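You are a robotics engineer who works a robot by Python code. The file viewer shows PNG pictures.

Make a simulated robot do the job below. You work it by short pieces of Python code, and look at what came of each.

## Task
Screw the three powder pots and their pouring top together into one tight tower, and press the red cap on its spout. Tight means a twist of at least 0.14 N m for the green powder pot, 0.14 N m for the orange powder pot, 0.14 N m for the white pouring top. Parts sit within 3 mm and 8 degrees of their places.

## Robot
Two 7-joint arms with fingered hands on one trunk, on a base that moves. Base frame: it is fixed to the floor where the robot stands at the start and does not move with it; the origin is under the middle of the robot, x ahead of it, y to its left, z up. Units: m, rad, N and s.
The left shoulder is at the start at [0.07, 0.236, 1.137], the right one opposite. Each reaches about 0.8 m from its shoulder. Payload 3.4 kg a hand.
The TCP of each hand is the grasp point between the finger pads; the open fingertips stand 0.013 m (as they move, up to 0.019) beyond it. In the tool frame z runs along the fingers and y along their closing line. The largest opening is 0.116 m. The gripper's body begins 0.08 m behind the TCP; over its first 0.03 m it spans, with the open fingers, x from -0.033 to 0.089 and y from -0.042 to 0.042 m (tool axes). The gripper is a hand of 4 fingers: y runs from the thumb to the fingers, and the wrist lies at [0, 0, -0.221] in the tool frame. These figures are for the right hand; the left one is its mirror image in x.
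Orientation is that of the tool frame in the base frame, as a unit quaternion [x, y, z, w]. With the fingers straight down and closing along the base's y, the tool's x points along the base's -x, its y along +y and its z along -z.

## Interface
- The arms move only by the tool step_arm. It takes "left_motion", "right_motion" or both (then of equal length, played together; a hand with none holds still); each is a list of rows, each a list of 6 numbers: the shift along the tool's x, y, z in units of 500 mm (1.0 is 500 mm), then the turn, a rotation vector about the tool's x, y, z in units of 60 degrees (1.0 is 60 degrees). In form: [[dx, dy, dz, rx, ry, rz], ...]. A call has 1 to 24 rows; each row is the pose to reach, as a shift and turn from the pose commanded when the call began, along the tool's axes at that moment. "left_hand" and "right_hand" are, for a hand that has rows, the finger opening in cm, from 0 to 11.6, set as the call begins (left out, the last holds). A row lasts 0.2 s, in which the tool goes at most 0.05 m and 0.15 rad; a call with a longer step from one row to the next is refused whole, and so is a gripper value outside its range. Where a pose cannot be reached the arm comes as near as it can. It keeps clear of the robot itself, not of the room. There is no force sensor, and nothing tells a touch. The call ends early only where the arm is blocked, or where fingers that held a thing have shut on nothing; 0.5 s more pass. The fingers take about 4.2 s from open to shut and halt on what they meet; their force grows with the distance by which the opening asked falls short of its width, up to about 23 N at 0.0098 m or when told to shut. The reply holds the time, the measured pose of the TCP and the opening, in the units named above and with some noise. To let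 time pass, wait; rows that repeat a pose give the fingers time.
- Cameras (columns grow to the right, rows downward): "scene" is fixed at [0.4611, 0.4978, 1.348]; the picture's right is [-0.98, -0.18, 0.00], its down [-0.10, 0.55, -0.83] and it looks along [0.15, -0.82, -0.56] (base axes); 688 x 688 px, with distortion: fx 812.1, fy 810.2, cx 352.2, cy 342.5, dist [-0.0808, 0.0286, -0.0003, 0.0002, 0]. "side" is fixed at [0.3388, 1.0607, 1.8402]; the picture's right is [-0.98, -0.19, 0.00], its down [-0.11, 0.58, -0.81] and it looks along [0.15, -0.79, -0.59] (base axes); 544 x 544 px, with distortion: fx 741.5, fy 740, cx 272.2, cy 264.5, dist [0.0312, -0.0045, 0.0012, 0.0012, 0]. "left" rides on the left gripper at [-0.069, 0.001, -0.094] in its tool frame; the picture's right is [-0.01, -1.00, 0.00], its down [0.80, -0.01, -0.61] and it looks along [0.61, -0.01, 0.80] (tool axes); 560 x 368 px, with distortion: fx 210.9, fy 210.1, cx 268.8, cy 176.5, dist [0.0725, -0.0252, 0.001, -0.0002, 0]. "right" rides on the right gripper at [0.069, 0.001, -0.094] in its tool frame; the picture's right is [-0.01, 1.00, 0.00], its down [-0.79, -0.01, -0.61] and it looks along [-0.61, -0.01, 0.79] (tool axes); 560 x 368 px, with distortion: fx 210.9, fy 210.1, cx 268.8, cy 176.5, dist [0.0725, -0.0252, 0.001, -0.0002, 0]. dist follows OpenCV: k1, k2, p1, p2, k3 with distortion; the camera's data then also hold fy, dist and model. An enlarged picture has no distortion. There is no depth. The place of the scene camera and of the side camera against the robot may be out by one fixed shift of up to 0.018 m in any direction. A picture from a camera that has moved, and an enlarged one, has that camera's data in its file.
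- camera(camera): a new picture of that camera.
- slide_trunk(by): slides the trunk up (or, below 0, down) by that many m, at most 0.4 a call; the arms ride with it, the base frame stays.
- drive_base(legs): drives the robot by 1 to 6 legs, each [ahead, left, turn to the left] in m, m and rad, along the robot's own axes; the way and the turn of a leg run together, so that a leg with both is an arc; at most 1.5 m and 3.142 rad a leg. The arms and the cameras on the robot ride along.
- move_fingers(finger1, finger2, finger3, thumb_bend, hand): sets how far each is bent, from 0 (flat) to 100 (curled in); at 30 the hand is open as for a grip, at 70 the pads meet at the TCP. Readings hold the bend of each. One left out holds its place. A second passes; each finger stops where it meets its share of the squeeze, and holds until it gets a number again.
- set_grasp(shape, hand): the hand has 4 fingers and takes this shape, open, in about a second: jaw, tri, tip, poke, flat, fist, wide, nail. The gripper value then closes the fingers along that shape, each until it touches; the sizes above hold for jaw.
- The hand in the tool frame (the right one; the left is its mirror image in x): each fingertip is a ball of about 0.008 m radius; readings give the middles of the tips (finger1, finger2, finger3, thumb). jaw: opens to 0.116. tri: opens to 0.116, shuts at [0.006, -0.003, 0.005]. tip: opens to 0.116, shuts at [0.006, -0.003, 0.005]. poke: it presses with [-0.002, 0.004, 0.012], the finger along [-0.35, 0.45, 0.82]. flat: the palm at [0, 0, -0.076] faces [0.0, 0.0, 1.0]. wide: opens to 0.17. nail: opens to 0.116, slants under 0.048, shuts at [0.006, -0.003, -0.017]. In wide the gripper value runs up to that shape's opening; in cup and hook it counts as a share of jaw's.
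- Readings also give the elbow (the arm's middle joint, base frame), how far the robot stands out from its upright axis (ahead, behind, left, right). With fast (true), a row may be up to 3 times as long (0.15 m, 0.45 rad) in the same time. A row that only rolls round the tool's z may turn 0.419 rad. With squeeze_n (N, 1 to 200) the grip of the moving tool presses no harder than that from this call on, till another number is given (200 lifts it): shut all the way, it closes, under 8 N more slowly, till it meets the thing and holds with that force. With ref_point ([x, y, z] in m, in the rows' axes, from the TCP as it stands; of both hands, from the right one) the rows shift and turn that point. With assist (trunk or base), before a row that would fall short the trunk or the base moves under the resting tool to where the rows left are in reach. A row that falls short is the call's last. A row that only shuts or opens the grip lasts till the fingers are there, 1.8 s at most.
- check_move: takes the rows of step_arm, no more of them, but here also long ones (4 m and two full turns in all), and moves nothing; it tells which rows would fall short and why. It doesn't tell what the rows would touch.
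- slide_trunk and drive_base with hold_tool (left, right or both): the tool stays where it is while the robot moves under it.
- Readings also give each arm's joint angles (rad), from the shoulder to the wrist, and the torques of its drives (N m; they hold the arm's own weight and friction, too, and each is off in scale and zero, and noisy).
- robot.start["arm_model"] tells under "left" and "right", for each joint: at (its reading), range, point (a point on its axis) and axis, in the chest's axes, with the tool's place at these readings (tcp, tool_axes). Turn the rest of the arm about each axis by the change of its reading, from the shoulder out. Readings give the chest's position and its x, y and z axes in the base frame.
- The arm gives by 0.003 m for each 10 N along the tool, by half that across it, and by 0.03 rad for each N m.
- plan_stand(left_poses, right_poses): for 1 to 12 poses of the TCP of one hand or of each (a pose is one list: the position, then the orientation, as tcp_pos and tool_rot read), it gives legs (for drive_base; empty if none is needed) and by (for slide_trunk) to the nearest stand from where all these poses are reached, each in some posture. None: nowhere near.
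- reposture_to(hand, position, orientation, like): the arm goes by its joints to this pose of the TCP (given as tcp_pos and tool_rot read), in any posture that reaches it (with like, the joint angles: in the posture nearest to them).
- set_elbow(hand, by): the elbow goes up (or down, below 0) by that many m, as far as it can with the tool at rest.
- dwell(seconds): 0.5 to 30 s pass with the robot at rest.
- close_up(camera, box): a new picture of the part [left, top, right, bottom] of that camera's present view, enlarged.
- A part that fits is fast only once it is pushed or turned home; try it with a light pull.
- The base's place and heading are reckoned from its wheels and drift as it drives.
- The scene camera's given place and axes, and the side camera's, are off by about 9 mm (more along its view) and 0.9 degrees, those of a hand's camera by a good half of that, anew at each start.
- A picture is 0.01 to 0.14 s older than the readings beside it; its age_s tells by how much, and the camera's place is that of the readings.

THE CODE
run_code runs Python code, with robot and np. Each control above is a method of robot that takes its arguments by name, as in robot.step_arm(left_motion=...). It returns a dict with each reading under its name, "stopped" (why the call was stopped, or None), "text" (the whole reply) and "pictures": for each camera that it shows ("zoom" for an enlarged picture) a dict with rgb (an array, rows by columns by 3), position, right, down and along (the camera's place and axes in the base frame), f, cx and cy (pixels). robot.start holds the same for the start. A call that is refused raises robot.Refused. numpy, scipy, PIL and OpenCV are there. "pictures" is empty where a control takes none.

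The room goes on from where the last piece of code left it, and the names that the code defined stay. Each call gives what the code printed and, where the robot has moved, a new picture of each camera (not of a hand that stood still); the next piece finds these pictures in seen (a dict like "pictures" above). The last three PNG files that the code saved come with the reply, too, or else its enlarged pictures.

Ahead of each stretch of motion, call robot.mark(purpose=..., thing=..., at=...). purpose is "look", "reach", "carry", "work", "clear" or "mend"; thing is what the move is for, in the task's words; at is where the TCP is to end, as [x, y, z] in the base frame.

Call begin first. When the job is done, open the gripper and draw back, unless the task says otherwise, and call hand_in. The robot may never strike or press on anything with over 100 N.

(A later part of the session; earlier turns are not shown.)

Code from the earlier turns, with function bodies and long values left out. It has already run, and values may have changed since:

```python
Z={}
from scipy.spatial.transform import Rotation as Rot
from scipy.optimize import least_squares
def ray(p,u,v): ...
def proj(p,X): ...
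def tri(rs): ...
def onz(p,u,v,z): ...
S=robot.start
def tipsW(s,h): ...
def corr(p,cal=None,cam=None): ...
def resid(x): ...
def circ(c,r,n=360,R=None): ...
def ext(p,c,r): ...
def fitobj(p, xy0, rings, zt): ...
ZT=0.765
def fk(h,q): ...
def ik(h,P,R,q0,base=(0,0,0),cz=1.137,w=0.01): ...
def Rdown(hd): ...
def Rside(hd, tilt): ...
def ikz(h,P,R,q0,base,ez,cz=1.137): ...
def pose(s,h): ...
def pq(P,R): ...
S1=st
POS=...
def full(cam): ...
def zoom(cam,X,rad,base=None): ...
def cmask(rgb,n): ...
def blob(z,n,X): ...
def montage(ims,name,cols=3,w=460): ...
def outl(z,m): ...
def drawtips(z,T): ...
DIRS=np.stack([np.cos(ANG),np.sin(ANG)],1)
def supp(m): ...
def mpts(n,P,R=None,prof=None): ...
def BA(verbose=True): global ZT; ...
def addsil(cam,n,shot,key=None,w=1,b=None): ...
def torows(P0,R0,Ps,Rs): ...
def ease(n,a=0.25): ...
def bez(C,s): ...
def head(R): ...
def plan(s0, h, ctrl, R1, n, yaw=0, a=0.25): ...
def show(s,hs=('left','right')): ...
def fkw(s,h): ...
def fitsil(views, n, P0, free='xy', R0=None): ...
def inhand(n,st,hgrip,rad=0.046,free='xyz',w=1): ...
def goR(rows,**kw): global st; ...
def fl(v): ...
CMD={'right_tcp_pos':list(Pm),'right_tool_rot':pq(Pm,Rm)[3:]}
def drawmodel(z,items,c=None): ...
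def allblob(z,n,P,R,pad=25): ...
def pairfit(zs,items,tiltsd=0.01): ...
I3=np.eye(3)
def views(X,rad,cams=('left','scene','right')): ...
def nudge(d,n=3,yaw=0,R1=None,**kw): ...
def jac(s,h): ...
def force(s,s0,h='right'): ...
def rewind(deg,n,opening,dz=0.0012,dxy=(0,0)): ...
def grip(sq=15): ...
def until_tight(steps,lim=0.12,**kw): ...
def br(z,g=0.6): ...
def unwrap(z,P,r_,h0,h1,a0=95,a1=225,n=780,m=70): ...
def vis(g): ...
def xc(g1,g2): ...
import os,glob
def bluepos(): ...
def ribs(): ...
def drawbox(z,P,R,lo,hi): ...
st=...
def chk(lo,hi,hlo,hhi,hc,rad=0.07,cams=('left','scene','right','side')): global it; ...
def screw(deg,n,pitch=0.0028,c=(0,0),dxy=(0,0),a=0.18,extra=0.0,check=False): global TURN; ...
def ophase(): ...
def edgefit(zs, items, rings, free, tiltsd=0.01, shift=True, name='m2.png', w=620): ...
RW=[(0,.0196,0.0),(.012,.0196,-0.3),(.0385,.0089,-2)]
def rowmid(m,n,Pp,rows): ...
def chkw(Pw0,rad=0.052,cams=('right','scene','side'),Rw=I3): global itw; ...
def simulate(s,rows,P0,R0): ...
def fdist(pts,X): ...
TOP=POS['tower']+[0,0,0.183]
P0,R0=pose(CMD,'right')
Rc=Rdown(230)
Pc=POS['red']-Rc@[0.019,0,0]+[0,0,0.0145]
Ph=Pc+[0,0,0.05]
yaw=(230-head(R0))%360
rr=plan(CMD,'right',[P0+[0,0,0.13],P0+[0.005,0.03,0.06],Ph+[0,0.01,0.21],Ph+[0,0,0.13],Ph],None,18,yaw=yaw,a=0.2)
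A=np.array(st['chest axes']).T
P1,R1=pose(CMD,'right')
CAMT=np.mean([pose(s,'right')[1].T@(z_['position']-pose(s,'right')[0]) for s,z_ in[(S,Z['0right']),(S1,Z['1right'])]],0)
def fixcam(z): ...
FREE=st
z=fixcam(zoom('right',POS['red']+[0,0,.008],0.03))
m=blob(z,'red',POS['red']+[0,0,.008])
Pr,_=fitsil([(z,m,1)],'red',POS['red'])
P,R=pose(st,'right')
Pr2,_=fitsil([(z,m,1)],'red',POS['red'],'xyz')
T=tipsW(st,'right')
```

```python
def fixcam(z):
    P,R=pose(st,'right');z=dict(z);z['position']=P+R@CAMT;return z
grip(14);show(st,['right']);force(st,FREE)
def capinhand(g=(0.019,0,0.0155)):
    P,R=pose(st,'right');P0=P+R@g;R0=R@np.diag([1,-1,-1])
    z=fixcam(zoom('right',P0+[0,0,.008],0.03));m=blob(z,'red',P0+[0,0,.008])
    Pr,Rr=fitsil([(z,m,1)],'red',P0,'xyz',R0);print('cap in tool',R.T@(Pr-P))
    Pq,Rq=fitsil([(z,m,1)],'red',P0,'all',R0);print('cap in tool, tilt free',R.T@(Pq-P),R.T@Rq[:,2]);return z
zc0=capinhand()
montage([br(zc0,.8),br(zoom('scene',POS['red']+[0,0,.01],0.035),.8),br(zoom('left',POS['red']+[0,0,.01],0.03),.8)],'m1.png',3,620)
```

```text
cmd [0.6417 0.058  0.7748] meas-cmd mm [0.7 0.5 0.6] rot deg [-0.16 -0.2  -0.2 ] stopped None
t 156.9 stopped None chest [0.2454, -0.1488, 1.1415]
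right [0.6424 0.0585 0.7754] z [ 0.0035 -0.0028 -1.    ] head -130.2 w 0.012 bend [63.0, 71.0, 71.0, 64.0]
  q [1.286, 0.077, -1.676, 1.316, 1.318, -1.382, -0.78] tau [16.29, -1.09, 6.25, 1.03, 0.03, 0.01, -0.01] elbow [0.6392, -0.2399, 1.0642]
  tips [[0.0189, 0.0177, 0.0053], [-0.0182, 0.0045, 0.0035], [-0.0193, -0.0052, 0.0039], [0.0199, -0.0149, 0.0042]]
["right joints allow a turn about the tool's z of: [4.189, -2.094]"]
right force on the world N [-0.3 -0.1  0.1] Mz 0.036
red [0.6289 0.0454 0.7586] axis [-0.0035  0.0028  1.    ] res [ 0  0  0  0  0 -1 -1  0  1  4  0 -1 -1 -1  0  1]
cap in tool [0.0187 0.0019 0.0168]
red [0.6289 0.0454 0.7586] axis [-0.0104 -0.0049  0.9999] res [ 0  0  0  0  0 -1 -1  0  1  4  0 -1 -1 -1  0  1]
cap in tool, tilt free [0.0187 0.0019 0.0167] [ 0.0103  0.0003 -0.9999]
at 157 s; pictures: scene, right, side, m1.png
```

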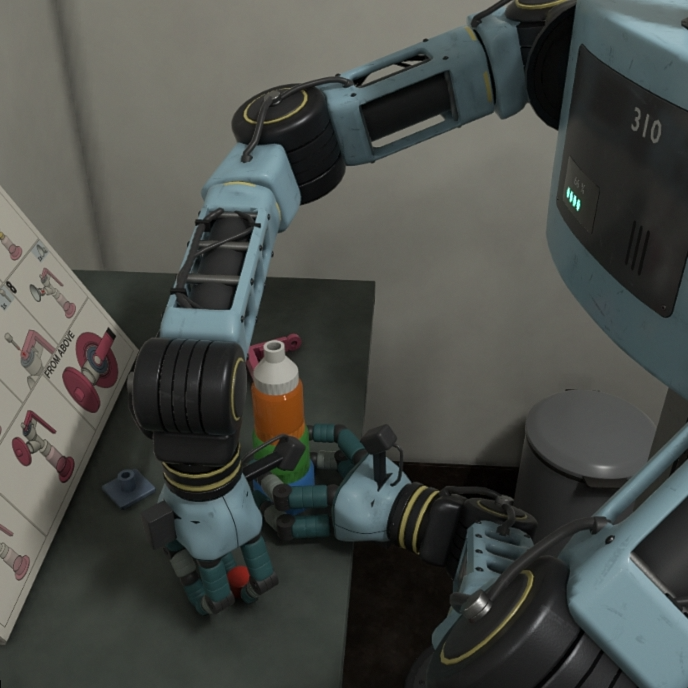

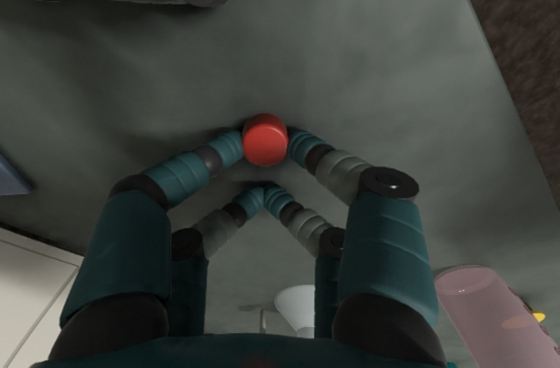

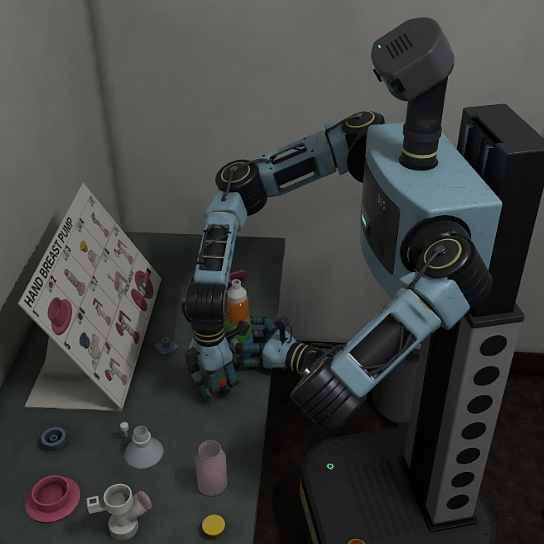

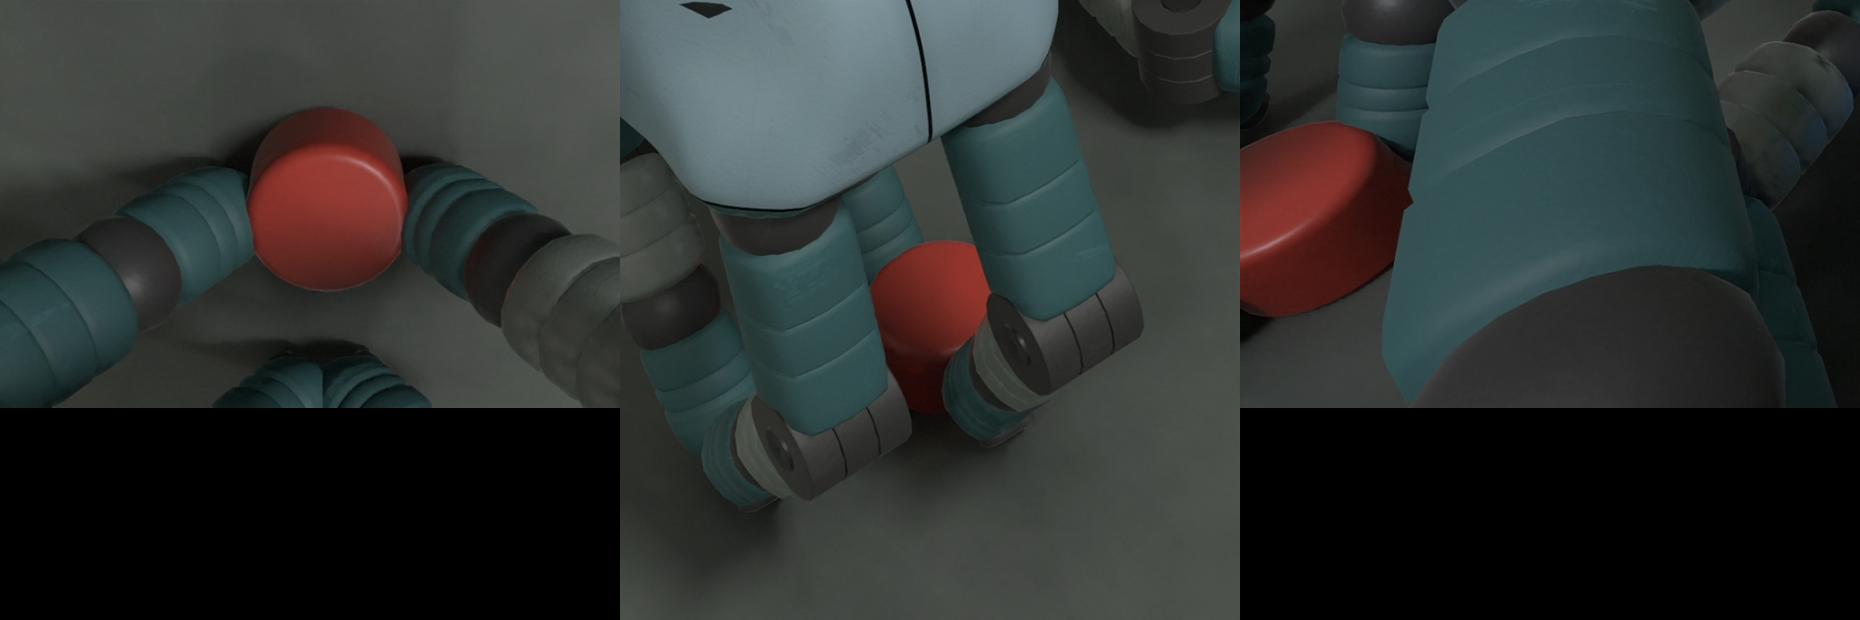

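```python
zs=[zoom(c,POS['tower']+[0,0,.16],0.04) for c in('scene','side')]
t=edgefit(zs,[('white',POS['tower']+[0,0,.1442],I3)],[RW],[[.01,.01,.0003,.01,.01]],name='m1.png')
SP=t[0][1]+t[0][2][:,2]*0.0385;print('spout',SP)
P0,R0=pose(CMD,'right');R1=Rdown(head(R0)-80);G=np.array([0.0187,0.0017,0.016])
P1=np.r_[SP[:2],0.9428+0.007]-R1@G
rr=plan(CMD,'right',[P0+[0,0,0.15],P0+[0,0.01,0.27],P1+[0,0.03,0.04],P1+[0,0,0.06],P1],None,18,yaw=-80,a=0.25)
for r,(q,pts) in zip(rr,simulate(st,rr,P0,R0)): print(np.round(P0+R0@np.array(r[:3])*.5,3),np.round(q,2),round(fdist(pts,TOP),3))
c=robot.check_move(right_motion=rr);print(c['text'])
```

```text
white [ 0.6176 -0.0698  0.9044] axis [ 0.0088 -0.0007  1.    ]
spout [ 0.618  -0.0698  0.9429]
right max step 0.024 m 0.095 rad
[0.642 0.058 0.781] [ 1.29  0.09 -1.67  1.33  1.33 -1.39 -0.76] 0.088
[0.642 0.058 0.793] [ 1.31  0.1  -1.65  1.35  1.34 -1.41 -0.71] 0.097
[0.642 0.058 0.81 ] [ 1.33  0.11 -1.63  1.37  1.35 -1.44 -0.64] 0.109
[0.642 0.058 0.832] [ 1.36  0.12 -1.6   1.4   1.38 -1.49 -0.54] 0.126
[0.642 0.058 0.856] [ 1.4   0.13 -1.56  1.43  1.4  -1.53 -0.44] 0.144
[0.641 0.056 0.88 ] [ 1.43  0.13 -1.53  1.45  1.43 -1.58 -0.33] 0.162
[0.641 0.054 0.904] [ 1.46  0.15 -1.49  1.47  1.46 -1.62 -0.23] 0.18
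[0.641 0.049 0.927] [ 1.49  0.16 -1.46  1.5   1.49 -1.66 -0.13] 0.198
[0.64  0.042 0.95 ] [ 1.52  0.18 -1.43  1.53  1.52 -1.7  -0.02] 0.216
[0.64  0.032 0.972] [ 1.55  0.21 -1.39  1.57  1.55 -1.74  0.08] 0.232
[0.638 0.016 0.99 ] [ 1.57  0.26 -1.36  1.63  1.59 -1.78  0.19] 0.248
[ 0.637 -0.004  1.003] [ 1.59  0.33 -1.34  1.71  1.62 -1.8   0.31] 0.26
[ 0.636 -0.027  1.009] [ 1.59  0.4  -1.32  1.79  1.64 -1.82  0.41] 0.269
[ 0.634 -0.051  1.008] [ 1.58  0.49 -1.3   1.88  1.66 -1.82  0.52] 0.273
[ 0.634 -0.071  0.998] [ 1.55  0.57 -1.31  1.96  1.66 -1.81  0.6 ] 0.269
[ 0.633 -0.079  0.984] [ 1.53  0.6  -1.32  2.    1.63 -1.79  0.67] 0.258
[ 0.633 -0.08   0.972] [ 1.51  0.61 -1.34  2.02  1.61 -1.77  0.71] 0.248
[ 0.633 -0.081  0.966] [ 1.5   0.62 -1.35  2.02  1.59 -1.76  0.73] 0.242
every row is in reach
right fingertips at the last pose, as now bent (base frame): [[0.626, -0.056, 0.961], [0.652, -0.086, 0.962], [0.647, -0.095, 0.962], [0.609, -0.084, 0.962]]
at 157 s; pictures: scene, side, m1.png
```

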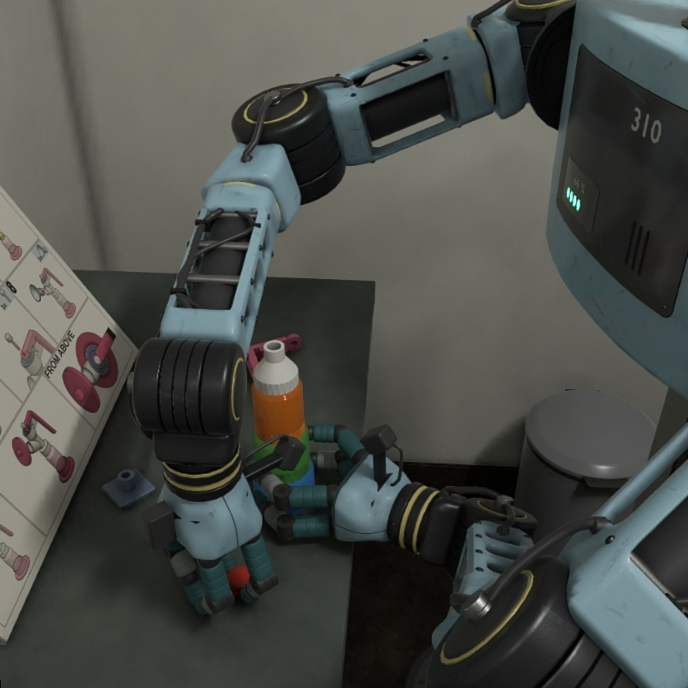

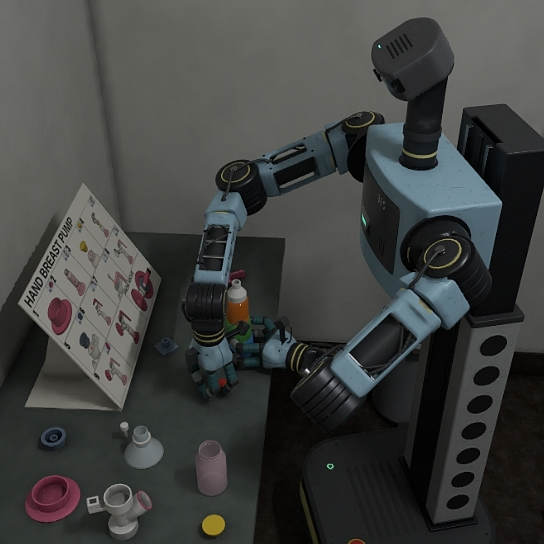

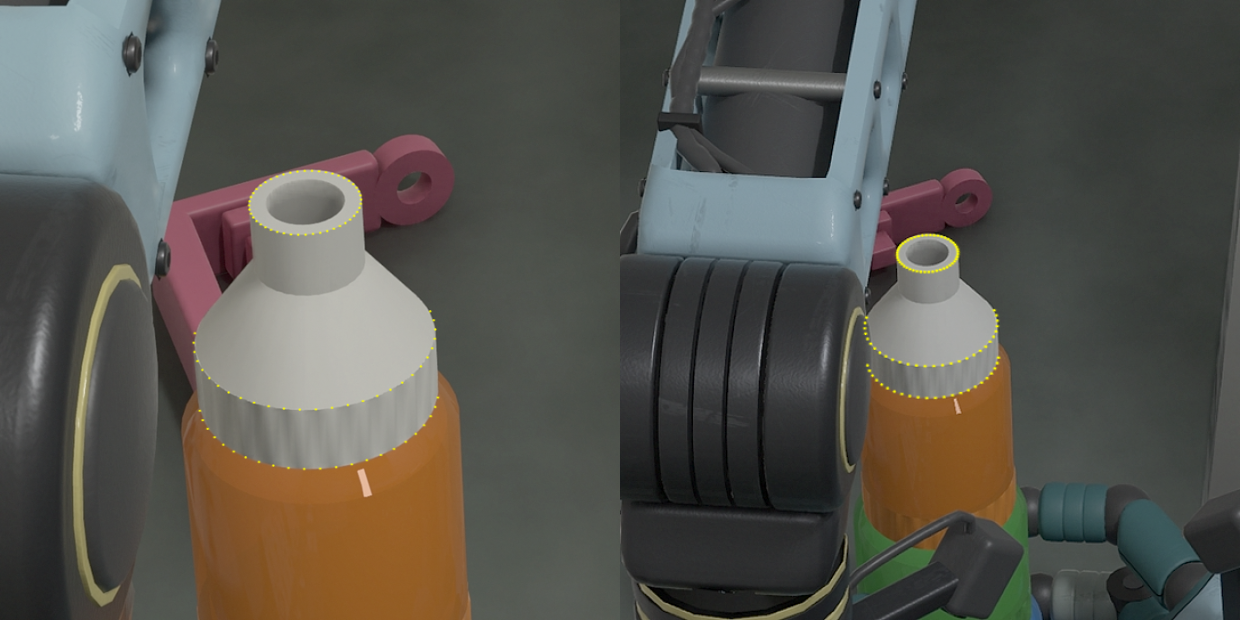

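```python
P1=P1+[0.0005,-0.0015,0]
rr=plan(CMD,'right',[P0+[0,0,0.15],P0+[0,0.01,0.25],P1+[0,0.03,0.03],P1+[0,0,0.05],P1],None,17,yaw=-80,a=0.25)
robot.mark(purpose='carry',thing='red cap',at=fl(P1-[0,0,0.018]))
goR(rr);show(st)
zc1=capinhand()
RR=[(0,.012,0.0),(.0139,.012,-2)]
def chkc(Pcap,Pw=None,rad=0.04):
    global itc
    Pw=SP-[0,0,.0385] if Pw is None else Pw
    zs=[fixcam(zoom('right',Pw+[0,0,.035],rad))]+[zoom(c,Pw+[0,0,.035],rad) for c in('scene','side')]
    itc=edgefit(zs,[('white',Pw,I3),('red',Pcap,I3)],[RW[:2]+[(.0268,.0089,0.1)],RR[:1]],[[.005,.005,.0003,.02,.02],[.005,.005,.003,.02,.02]])
    o_=itc[1][1]-itc[0][1]-itc[0][2][:,2]*.0385;print('offset mm',o_*1000);return zs
P,R=pose(st,'right');zs=chkc(P+R@G);print(P+R@G)
bluepos()
```

```text
right max step 0.024 m 0.100 rad
cmd [ 0.6338 -0.0821  0.9658] meas-cmd mm [-1.1  0.4  1. ] rot deg [0.03 0.11 0.09] stopped None
t 160.8 stopped None chest [0.2461, -0.1519, 1.1421]
left [ 0.6222 -0.0763  0.7976] z [ 0.9359 -0.3492 -0.0467] head 164.6 w 0.0449 bend [55.0, 53.0, 54.0, 55.0]
  q [1.031, 0.353, -2.274, 1.838, -1.033, -1.25, -2.552] tau [8.67, -0.63, 5.04, 3.48, -0.68, -0.64, -0.02] elbow [0.3943, 0.2442, 0.992]
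  tips [[-0.0191, 0.0297, 0.0043], [0.0179, 0.0323, 0.0038], [0.0197, -0.0327, 0.0042], [-0.0192, -0.0283, 0.0039]]
right [ 0.6327 -0.0817  0.9668] z [-0.0019  0.0005 -1.    ] head 150.1 w 0.012 bend [63.0, 71.0, 71.0, 64.0]
  q [1.58, 0.623, -1.431, 2.03, 1.639, -1.696, 0.745] tau [13.67, -0.1, 6.49, 0.11, 0.0, 0.06, 0.01] elbow [0.6671, -0.385, 1.1485]
  tips [[0.0189, 0.0177, 0.0053], [-0.0182, 0.0045, 0.0035], [-0.0193, -0.0052, 0.0039], [0.0199, -0.0149, 0.0042]]
["right joints allow a turn about the tool's z of: [2.269, -3.665]"]
red [ 0.6172 -0.0708  0.9505] axis [ 0.0019 -0.0005  1.    ] res [ 1  0  0 -1  0 -1  0  1  2 -1  0  0  0  0  0  0]
cap in tool [0.0188 0.0017 0.0163]
red [ 0.6172 -0.0709  0.9503] axis [0.0311 0.0012 0.9995] res [ 1  1  0 -1  0 -1  0  1  1  0  0  0 -1  0  0  0]
cap in tool, tilt free [0.0188 0.0016 0.0165] [-0.0244  0.0161 -0.9996]
white [ 0.6188 -0.0729  0.9043] axis [ 0.0115 -0.0052  0.9999]
red [ 0.6161 -0.0692  0.9533] axis [0.0129 0.0046 0.9999]
offset mm [-3.1192  3.8371 10.5087]
[ 0.6173 -0.0709  0.9508]
blue [ 0.6182 -0.0746  0.7588] axis [0. 0. 1.] res [ 0 -1  0  0  0  1  0  0 -1  0  0  0  0  0  0  0]
blue in left tool [ 0.0189  0.0003 -0.0034]
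at 161 s; pictures: scene, right, side, m2.png
```

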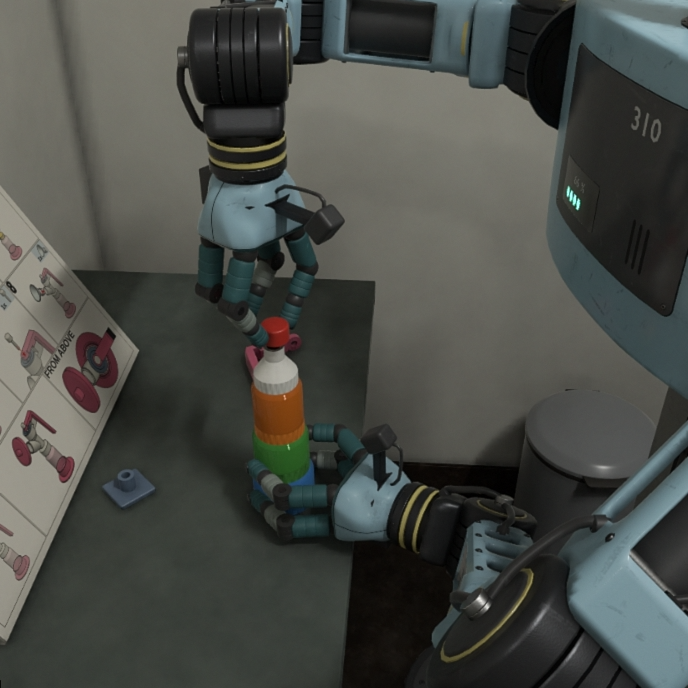

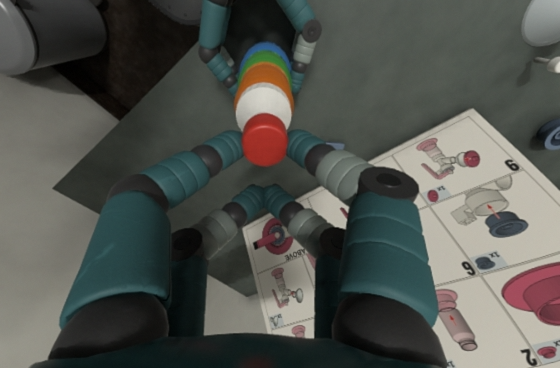

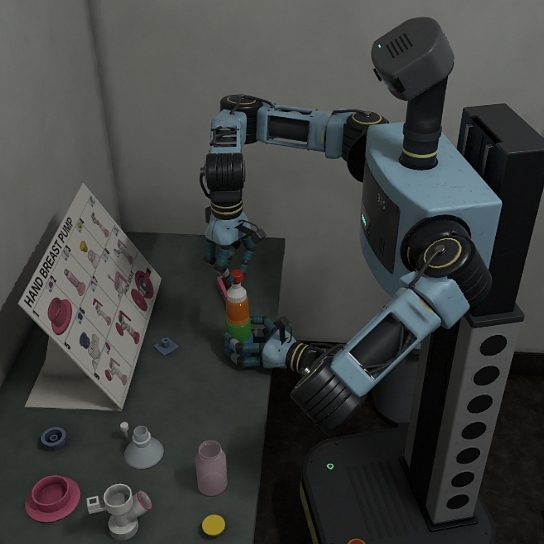

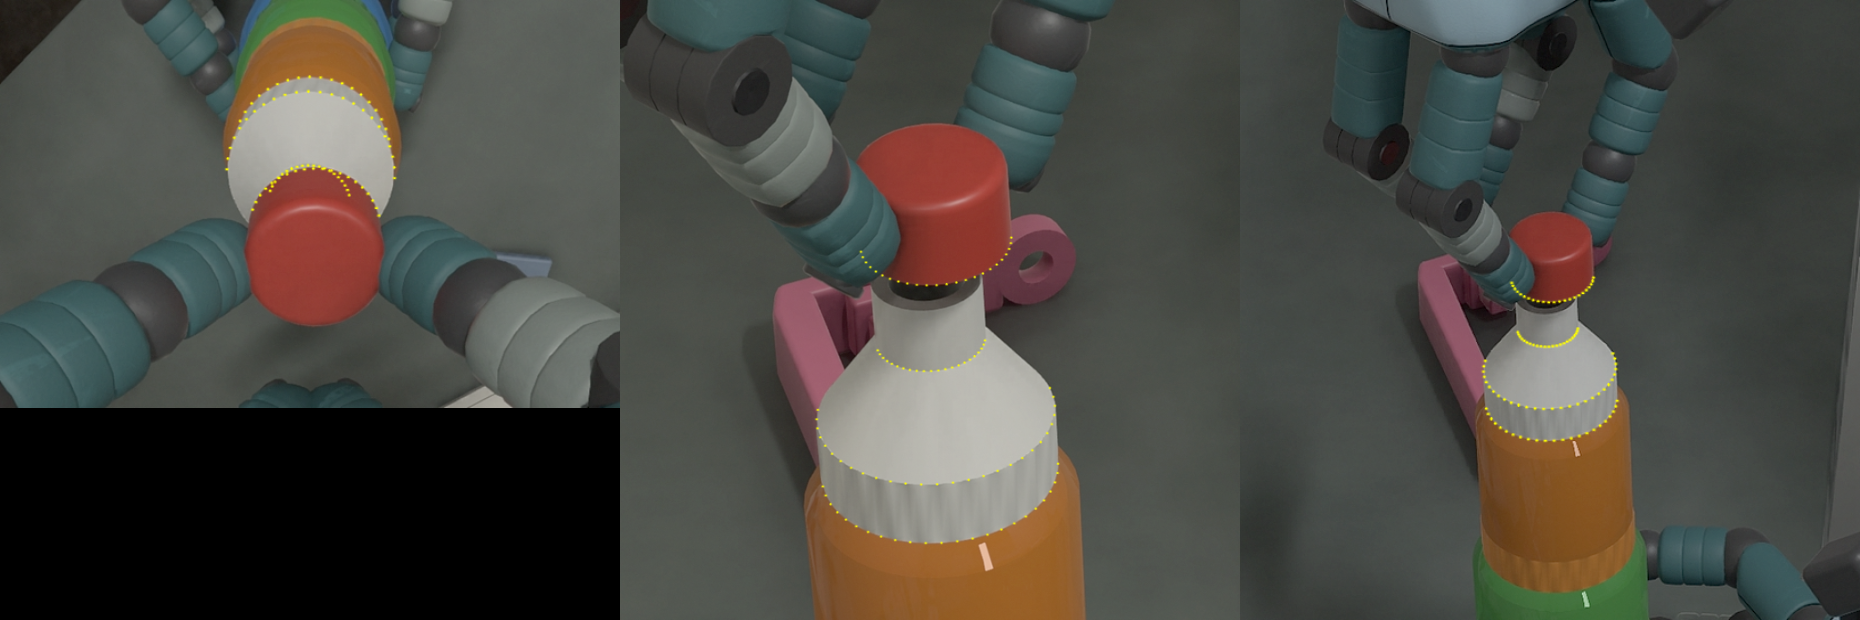

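```python
SP=np.array([0.6192,-0.0731,0.9428])
nudge([0.0021,-0.0026,-0.0068],3);show(st,['right'])
FREE=st
def chkc2(Pcap):
    Pw=SP-[0,0,.0385];zs=[fixcam(zoom('right',Pw+[0,0,.033],0.036))]+[zoom(c,Pw+[0,0,.03],0.036) for c in('scene','side')]
    A=[];b=[];ims=[]
    for z in zs:
        t=edgefit([z],[('white',Pw,I3)],[RW[:2]],[[.005,.005,.0001,.004,.004]],shift=False,name='tmp.png');sp=t[0][1]+t[0][2][:,2]*.0385
        m=blob(z,'red',Pcap+[0,0,.008]);s=supp(m);c=corr(z);x=np.zeros(2)
        for thr in[20,8,4,2,1.5]:
            r=(proj(c,mpts('red',Pcap+np.r_[x,0]))@DIRS.T).max(0)-s;w=np.where(r>0,1/(1+(r/thr)**4),1/(1+(r/thr/2)**2))
            x=least_squares(lambda x:((proj(c,mpts('red',Pcap+np.r_[x,0]))@DIRS.T).max(0)-s)*w,x,x_scale=.01).x
        pc=Pcap+np.r_[x,0];d=pc-c['position'];d/=np.linalg.norm(d);M=np.eye(3)-np.outer(d,d);A.append(M);b.append(M@(pc-sp));print('  ',z['cam'],np.round((pc-sp)*1000,2))
        ims.append(drawmodel(z,[t[0],('red',pc,I3)]))
    os.remove('tmp.png');o_=np.linalg.lstsq(np.concatenate(A),np.concatenate(b),rcond=None)[0];print('offset mm',o_*1000);montage(ims,'m1.png',3,620);return o_
o_=chkc2(SP+[0,0,0.002])
```

```text
right max step 0.003 m 0.000 rad
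cmd [ 0.6359 -0.0847  0.959 ] meas-cmd mm [-1.4 -0.7  0.1] rot deg [0.03 0.11 0.09] stopped None
t 161.9 stopped None chest [0.246, -0.1519, 1.1421]
right [ 0.6345 -0.0854  0.9591] z [-0.0019  0.0005 -1.    ] head 150.1 w 0.012 bend [63.0, 71.0, 71.0, 64.0]
  q [1.566, 0.637, -1.44, 2.033, 1.623, -1.686, 0.733] tau [13.52, 0.1, 6.5, 0.17, -0.03, 0.06, 0.02] elbow [0.6654, -0.3854, 1.1456]
  tips [[0.0189, 0.0177, 0.0053], [-0.0182, 0.0045, 0.0035], [-0.0193, -0.0052, 0.0039], [0.0199, -0.0149, 0.0042]]
["right joints allow a turn about the tool's z of: [2.269, -3.665]"]
white [ 0.6175 -0.0747  0.9043] axis [ 0.001  -0.0005  1.    ]
   right [0.47 0.39 2.  ]
white [ 0.6185 -0.0721  0.9043] axis [ 0.0019 -0.0005  1.    ]
   scene [ 0.84 -1.8   2.  ]
white [ 0.6186 -0.0718  0.9043] axis [ 0.0006 -0.0001  1.    ]
   side [ 0.91 -1.69  2.  ]
offset mm [0.0287 0.8543 3.9016]
at 162 s; pictures: scene, right, side, m1.png
```

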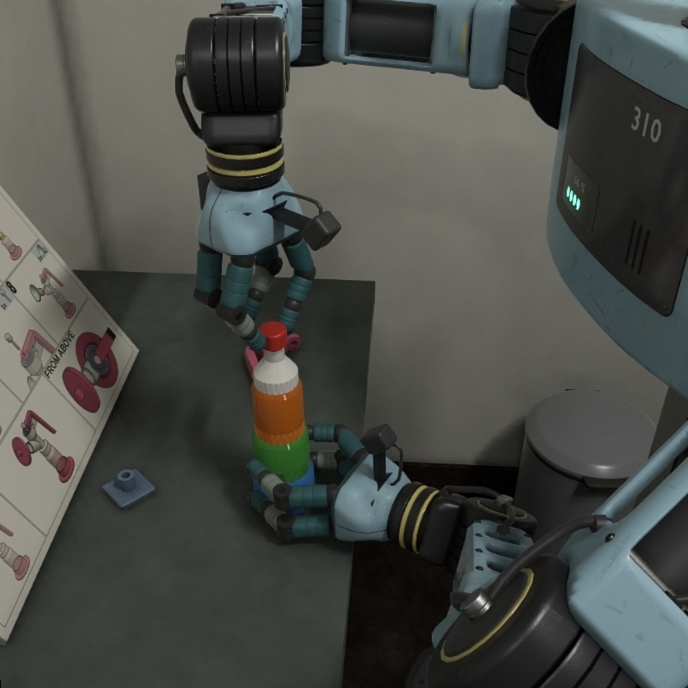

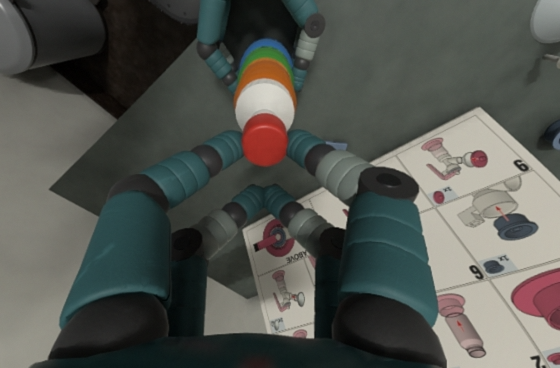

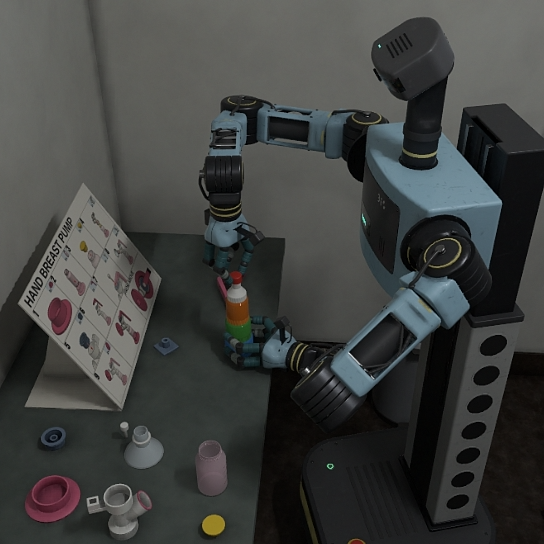

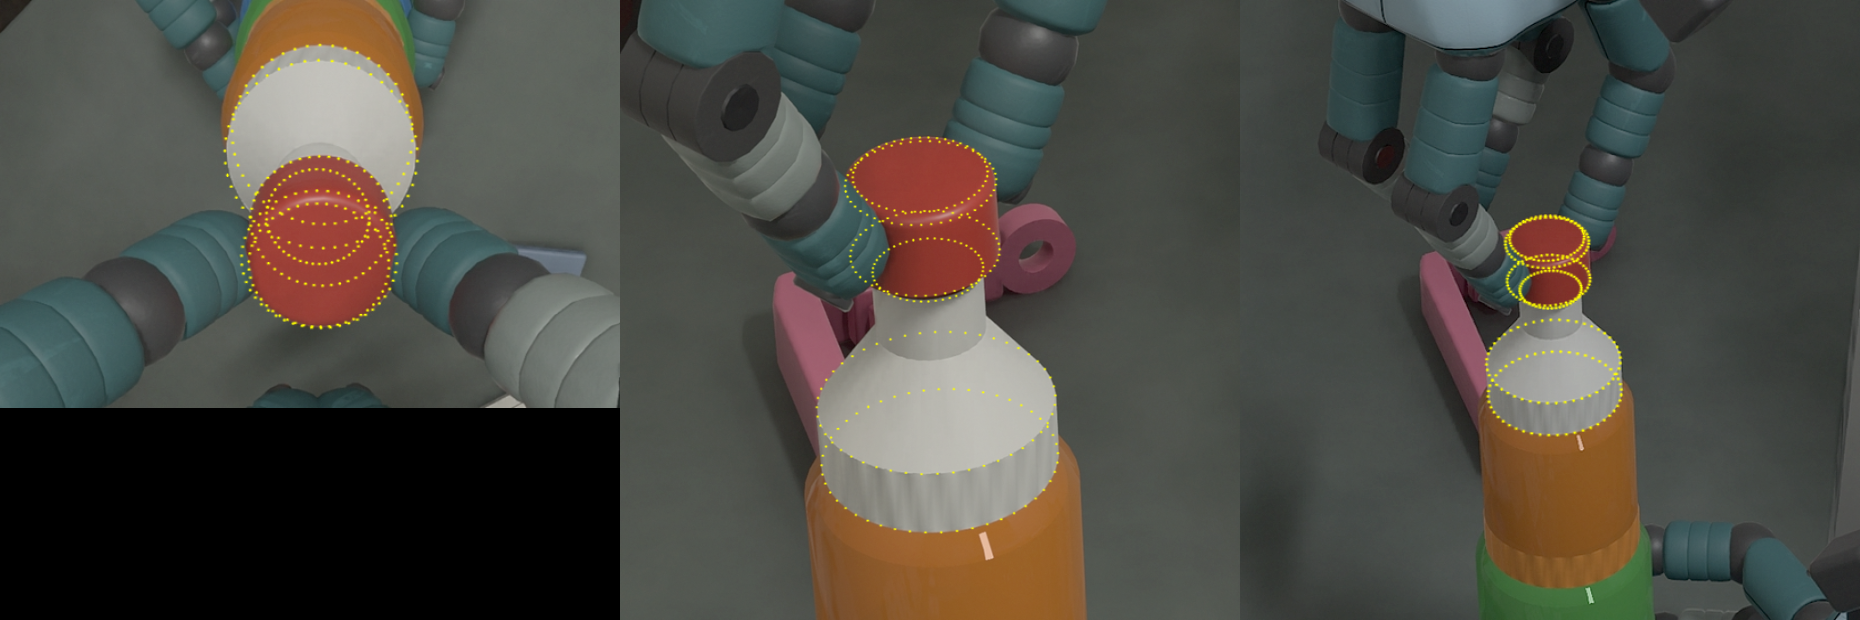

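```python
SP=np.array([0.6186,-0.0722,0.9428])
P0=pose(CMD,'right')[0];dxy=np.array([0,-0.0006,0])
robot.mark(purpose='work',thing='red cap',at=fl(P0+dxy-[0,0,0.0155]))
goR(plan(CMD,'right',[P0+dxy+[0,0,-0.001],P0+dxy+[0,0,-0.003],P0+dxy+[0,0,-0.009]],None,4));show(st,['right']);force(st,FREE);force(st,FREE,'left')
zc2=capinhand()
o_=chkc2(SP+[0,0,-0.004])
```

```text
right max step 0.003 m 0.000 rad
cmd [ 0.6359 -0.0853  0.95  ] meas-cmd mm [2.5 1.  0.9] rot deg [0.03 0.11 0.09] stopped None
t 163.1 stopped None chest [0.246, -0.1519, 1.1421]
right [ 0.6384 -0.0843  0.9509] z [-0.0019  0.0005 -1.    ] head 150.1 w 0.012 bend [63.0, 71.0, 71.0, 64.0]
  q [1.55, 0.639, -1.452, 2.035, 1.602, -1.674, 0.73] tau [13.63, 0.38, 6.47, 0.05, -0.09, 0.11, -0.02] elbow [0.6659, -0.3878, 1.1409]
  tips [[0.0189, 0.0177, 0.0053], [-0.0182, 0.0045, 0.0035], [-0.0193, -0.0052, 0.0039], [0.0199, -0.0149, 0.0042]]
["right joints allow a turn about the tool's z of: [2.269, -3.665]"]
right force on the world N [ 0.3  0.3 -0.1] Mz 0.037
left force on the world N [ 0.4  0.4 -0.4] Mz -0.163
red [ 0.6227 -0.0734  0.935 ] axis [ 0.0019 -0.0005  1.    ] res [ 1  0  0 -1  0 -1  0  1  3 -1  0 -1  0  0  0  1]
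cap in tool [0.019  0.0017 0.016 ]
red [ 0.6226 -0.0735  0.9346] axis [ 0.0478 -0.0057  0.9988] res [ 2  1  0 -1 -1 -1  0  1  2  0  0 -1  0 -1  0  0]
cap in tool, tilt free [0.0191 0.0015 0.0163] [-0.0423  0.0184 -0.9989]
white [ 0.6213 -0.0734  0.9043] axis [ 0.0011 -0.0006  1.    ]
   right [ 0.16  0.71 -4.  ]
white [ 0.6191 -0.0719  0.9043] axis [0.0029 0.0002 1.    ]
   scene [ 0.01  1.06 -4.  ]
white [ 0.6192 -0.0717  0.9043] axis [ 0.0009 -0.0002  1.    ]
   side [ 0.66  0.74 -4.  ]
offset mm [ 0.3763  0.6012 -4.2588]
at 163 s; pictures: scene, right, side, m1.png
```

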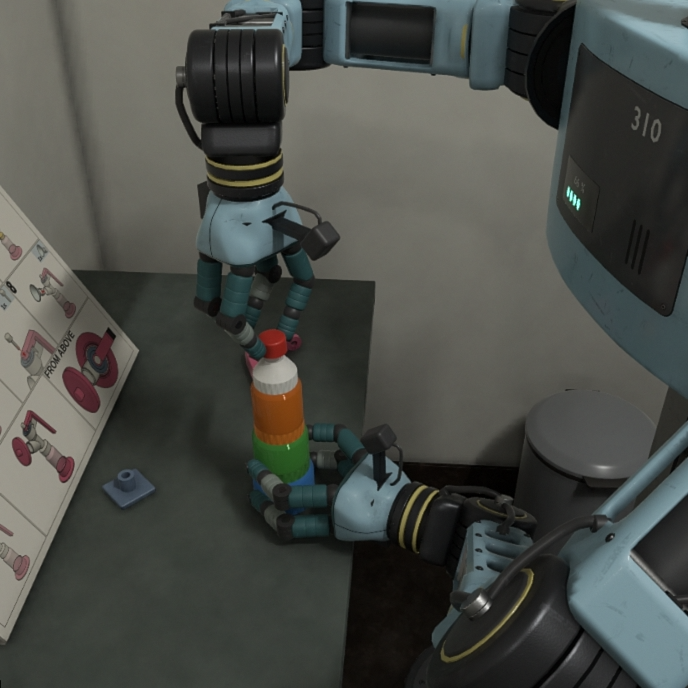

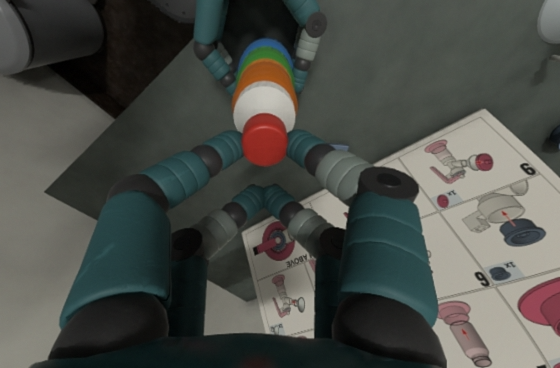

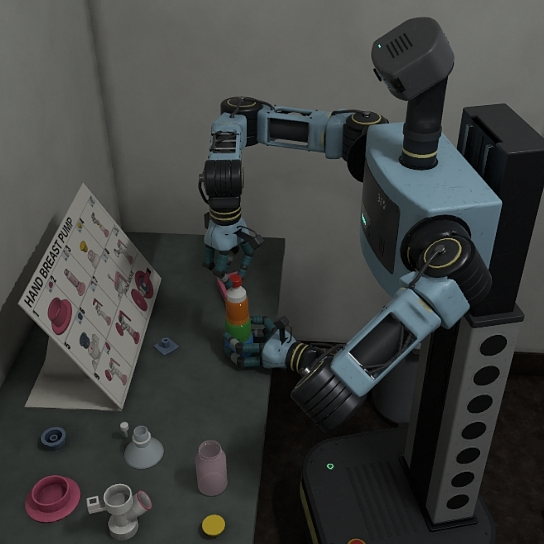

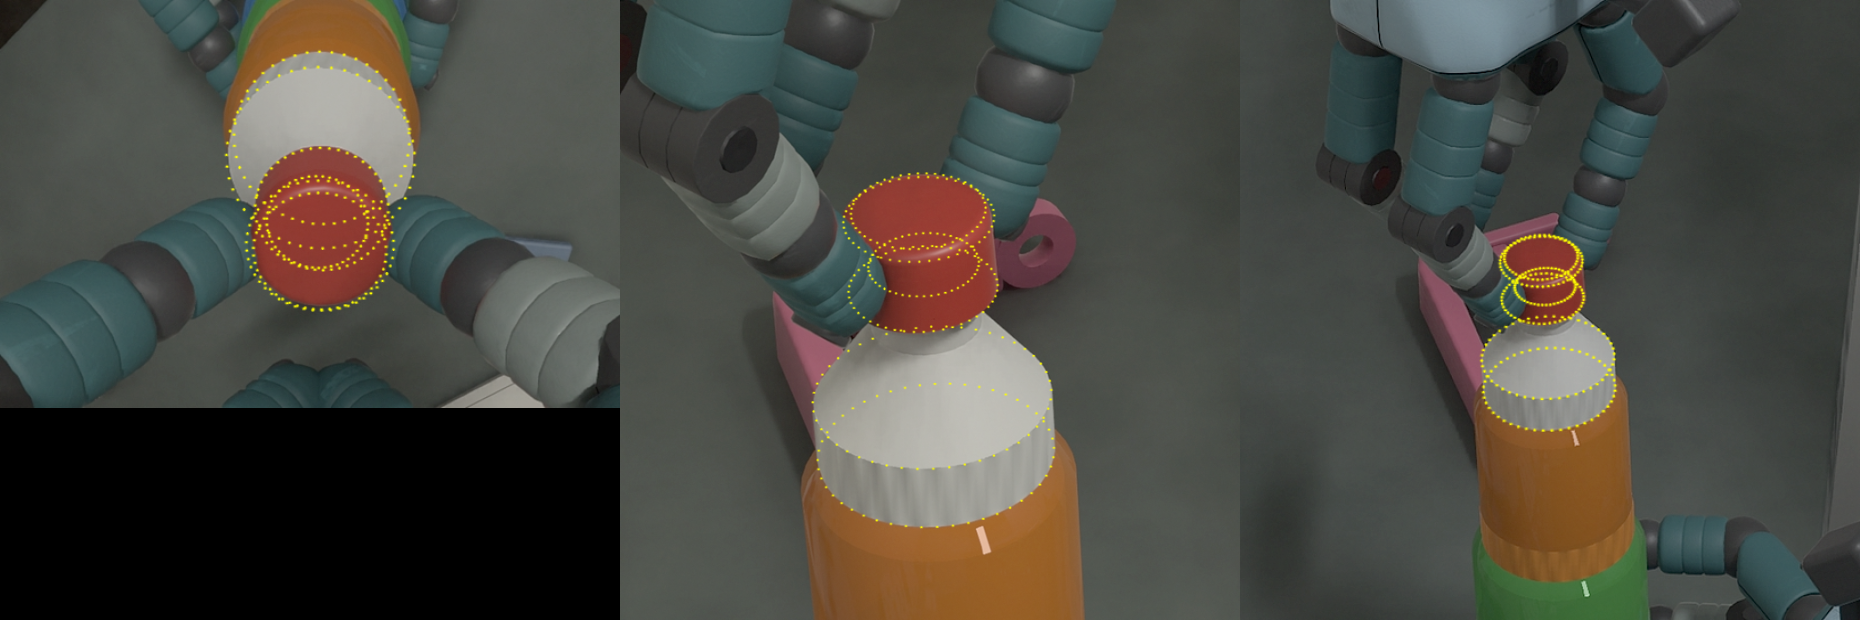

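```python
def capz():
    # cap height on the spout, taken as coaxial, from the scene camera
    Pw=SP-[0,0,.0385];z=zoom('scene',Pw+[0,0,.03],0.036)
    t=edgefit([z],[('white',Pw,I3)],[RW[:2]],[[.005,.005,.0001,.004,.004]],shift=False,name='tmp.png');os.remove('tmp.png');sp=t[0][1]+t[0][2][:,2]*.0385
    m=blob(z,'red',sp);s=supp(m);c=corr(z);x=np.array([0,-0.008,0,0])
    g=lambda x:(sp+[x[0],0,x[1]],Rot.from_rotvec([x[2],x[3],0]).as_matrix())
    for thr in[30,10,4,2,1.5]:
        r=(proj(c,mpts('red',*g(x)))@DIRS.T).max(0)-s;w=np.where(r>0,1/(1+(r/thr)**4),1/(1+(r/thr/2)**2))
        x=least_squares(lambda x:np.r_[((proj(c,mpts('red',*g(x)))@DIRS.T).max(0)-s)*w,x[2:]/0.05],x,x_scale=.01).x
    print('cap dx, dz mm',np.round(x[:2]*1000,2),'tilt deg',np.round(np.degrees(x[2:]),1));return z
capz()
nudge([0,-0.0002,-0.0105],5,squeeze_n=23);show(st,['right']);force(st,FREE);force(st,FREE,'left')
zc3=capinhand();z=capz();bluepos()
montage([br(zc3,.8),br(z,.8),br(zoom('side',SP,0.04),.8)],'m1.png',3,620)
```

```text
white [ 0.6191 -0.0719  0.9043] axis [0.0029 0.0001 1.    ]
cap dx, dz mm [-0.5  -4.29] tilt deg [-2.8  2.7]
right max step 0.003 m 0.000 rad
cmd [ 0.6359 -0.0855  0.9395] meas-cmd mm [-0.8 -0.5  4.2] rot deg [ 0.31  0.27 -0.02] stopped None
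t 164.3 stopped None chest [0.244, -0.1515, 1.1427]
right [ 0.6351 -0.086   0.9437] z [-0.0048  0.0054 -1.    ] head 150.0 w 0.0125 bend [63.0, 72.0, 72.0, 64.0]
  q [1.534, 0.648, -1.459, 2.042, 1.587, -1.656, 0.728] tau [9.61, 0.51, 2.89, 0.23, -0.3, -0.03, -0.03] elbow [0.6685, -0.3895, 1.1362]
  tips [[0.0191, 0.0182, 0.0042], [-0.0182, 0.0045, 0.0035], [-0.0188, -0.0051, 0.0031], [0.0199, -0.0149, 0.0042]]
["right joints allow a turn about the tool's z of: [2.269, -3.665]"]
right force on the world N [  1.2  -0.1 -12.4] Mz 0.052
left force on the world N [ 0.2 -1.2  1.2] Mz 0.159
red [ 0.6196 -0.0748  0.9294] axis [ 0.0048 -0.0054  1.    ] res [ 1  0  0 -1  0 -1  0  1  1  0  0 -1  0  0  0  1]
cap in tool [0.019  0.0019 0.0144]
red [ 0.6196 -0.0748  0.9293] axis [ 0.0131 -0.0054  0.9999] res [ 1  0  0 -1  0 -1  0  1  1  1  0 -1  0 -1  0  1]
cap in tool, tilt free [0.019  0.0019 0.0145] [-0.0072  0.0042 -1.    ]
white [ 0.6177 -0.0718  0.9043] axis [ 0.0019 -0.0001  1.    ]
cap dx, dz mm [-0.3  -9.11] tilt deg [-1.7  0.9]
blue [ 0.6178 -0.0738  0.7605] axis [0. 0. 1.] res [ 0  0  0  0  0  0  0  0 -1  1  0  0  0  0  0  0]
blue in left tool [ 0.0172  0.0011 -0.004 ]
at 164 s; pictures: scene, right, left, side, m1.png
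```

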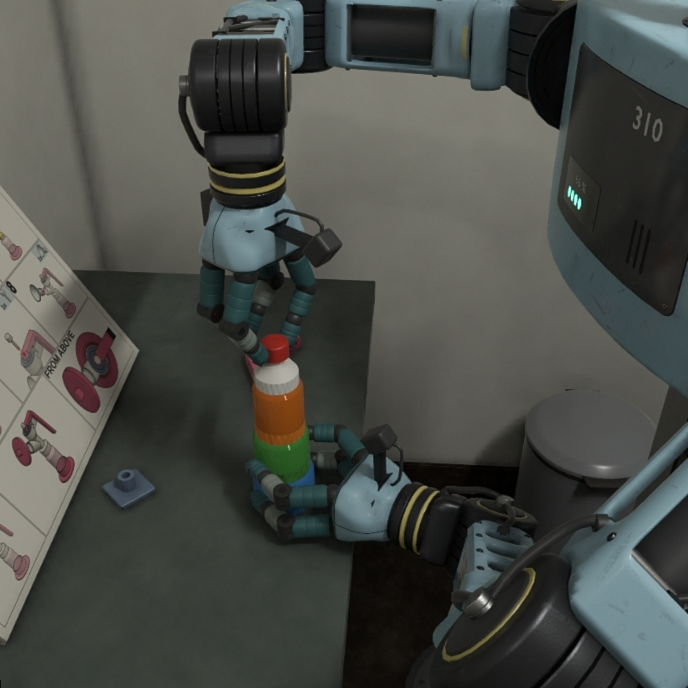

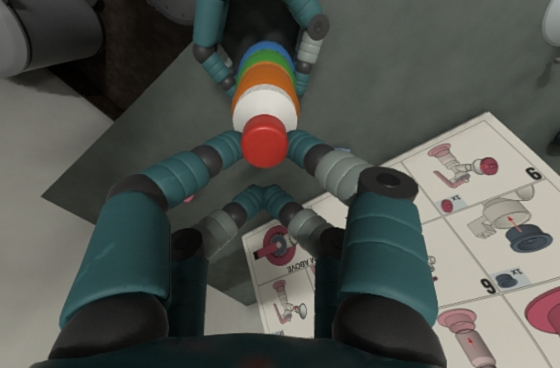

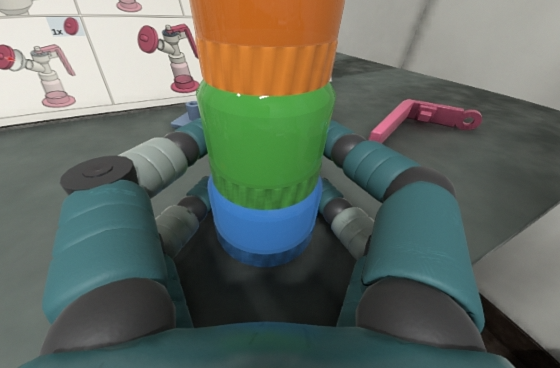

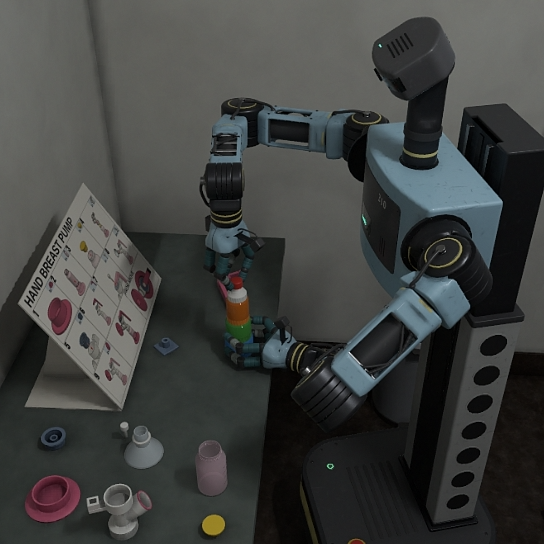

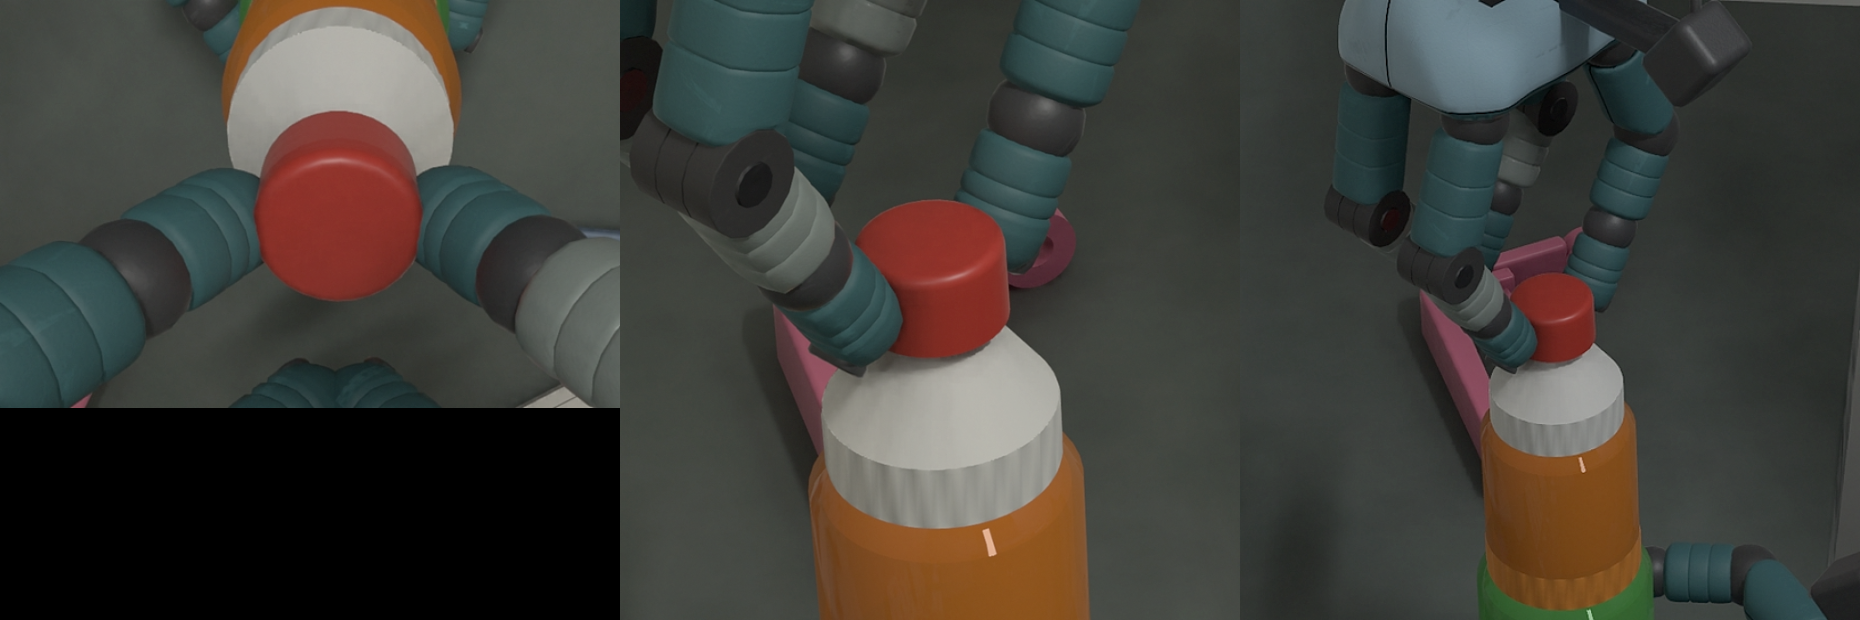

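```python
nudge([0,0,-0.0035],3);show(st,['right']);force(st,FREE);force(st,FREE,'left')
zc3=capinhand();z=capz()
montage([br(zc3,.8),br(z,.8),br(zoom('side',SP,0.04),.8)],'m1.png',3,620)
```

```text
right max step 0.001 m 0.000 rad
cmd [ 0.6359 -0.0855  0.936 ] meas-cmd mm [-2.1  0.1  6.1] rot deg [0.45 0.35 0.09] stopped None
t 165.1 stopped None chest [0.245, -0.1504, 1.1429]
right [ 0.6338 -0.0854  0.9421] z [-0.0062  0.0079 -0.9999] head 150.1 w 0.0136 bend [64.0, 72.0, 72.0, 63.0]
  q [1.529, 0.649, -1.459, 2.042, 1.585, -1.653, 0.723] tau [6.95, 0.62, 0.64, 0.22, -0.41, -0.12, 0.02] elbow [0.6667, -0.3906, 1.1349]
  tips [[0.0191, 0.0166, 0.0037], [-0.0182, 0.0045, 0.0035], [-0.0188, -0.0051, 0.0031], [0.0189, -0.0161, 0.0031]]
["right joints allow a turn about the tool's z of: [2.269, -3.665]"]
right force on the world N [  1.7  -0.3 -20.3] Mz 0.005
left force on the world N [-0.3 -2.3  2. ] Mz 0.487
red [ 0.6175 -0.0747  0.9289] axis [ 0.0062 -0.0079  0.9999] res [ 0  0  0  0  0 -1  0  0  1  1  0 -1  0  0  0  1]
cap in tool [0.0193 0.0011 0.0134]
red [ 0.6175 -0.0747  0.9289] axis [ 0.0103 -0.006   0.9999] res [ 1  0  0  0  0 -1  0  0  1  1  0 -1  0 -1  0  1]
cap in tool, tilt free [0.0193 0.0011 0.0134] [-0.0026  0.0037 -1.    ]
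white [ 0.6172 -0.0719  0.9043] axis [ 0.0016 -0.0004  1.    ]
cap dx, dz mm [-0.13 -9.26] tilt deg [-1.1 -0.1]
at 165 s; pictures: scene, side, m1.png
```

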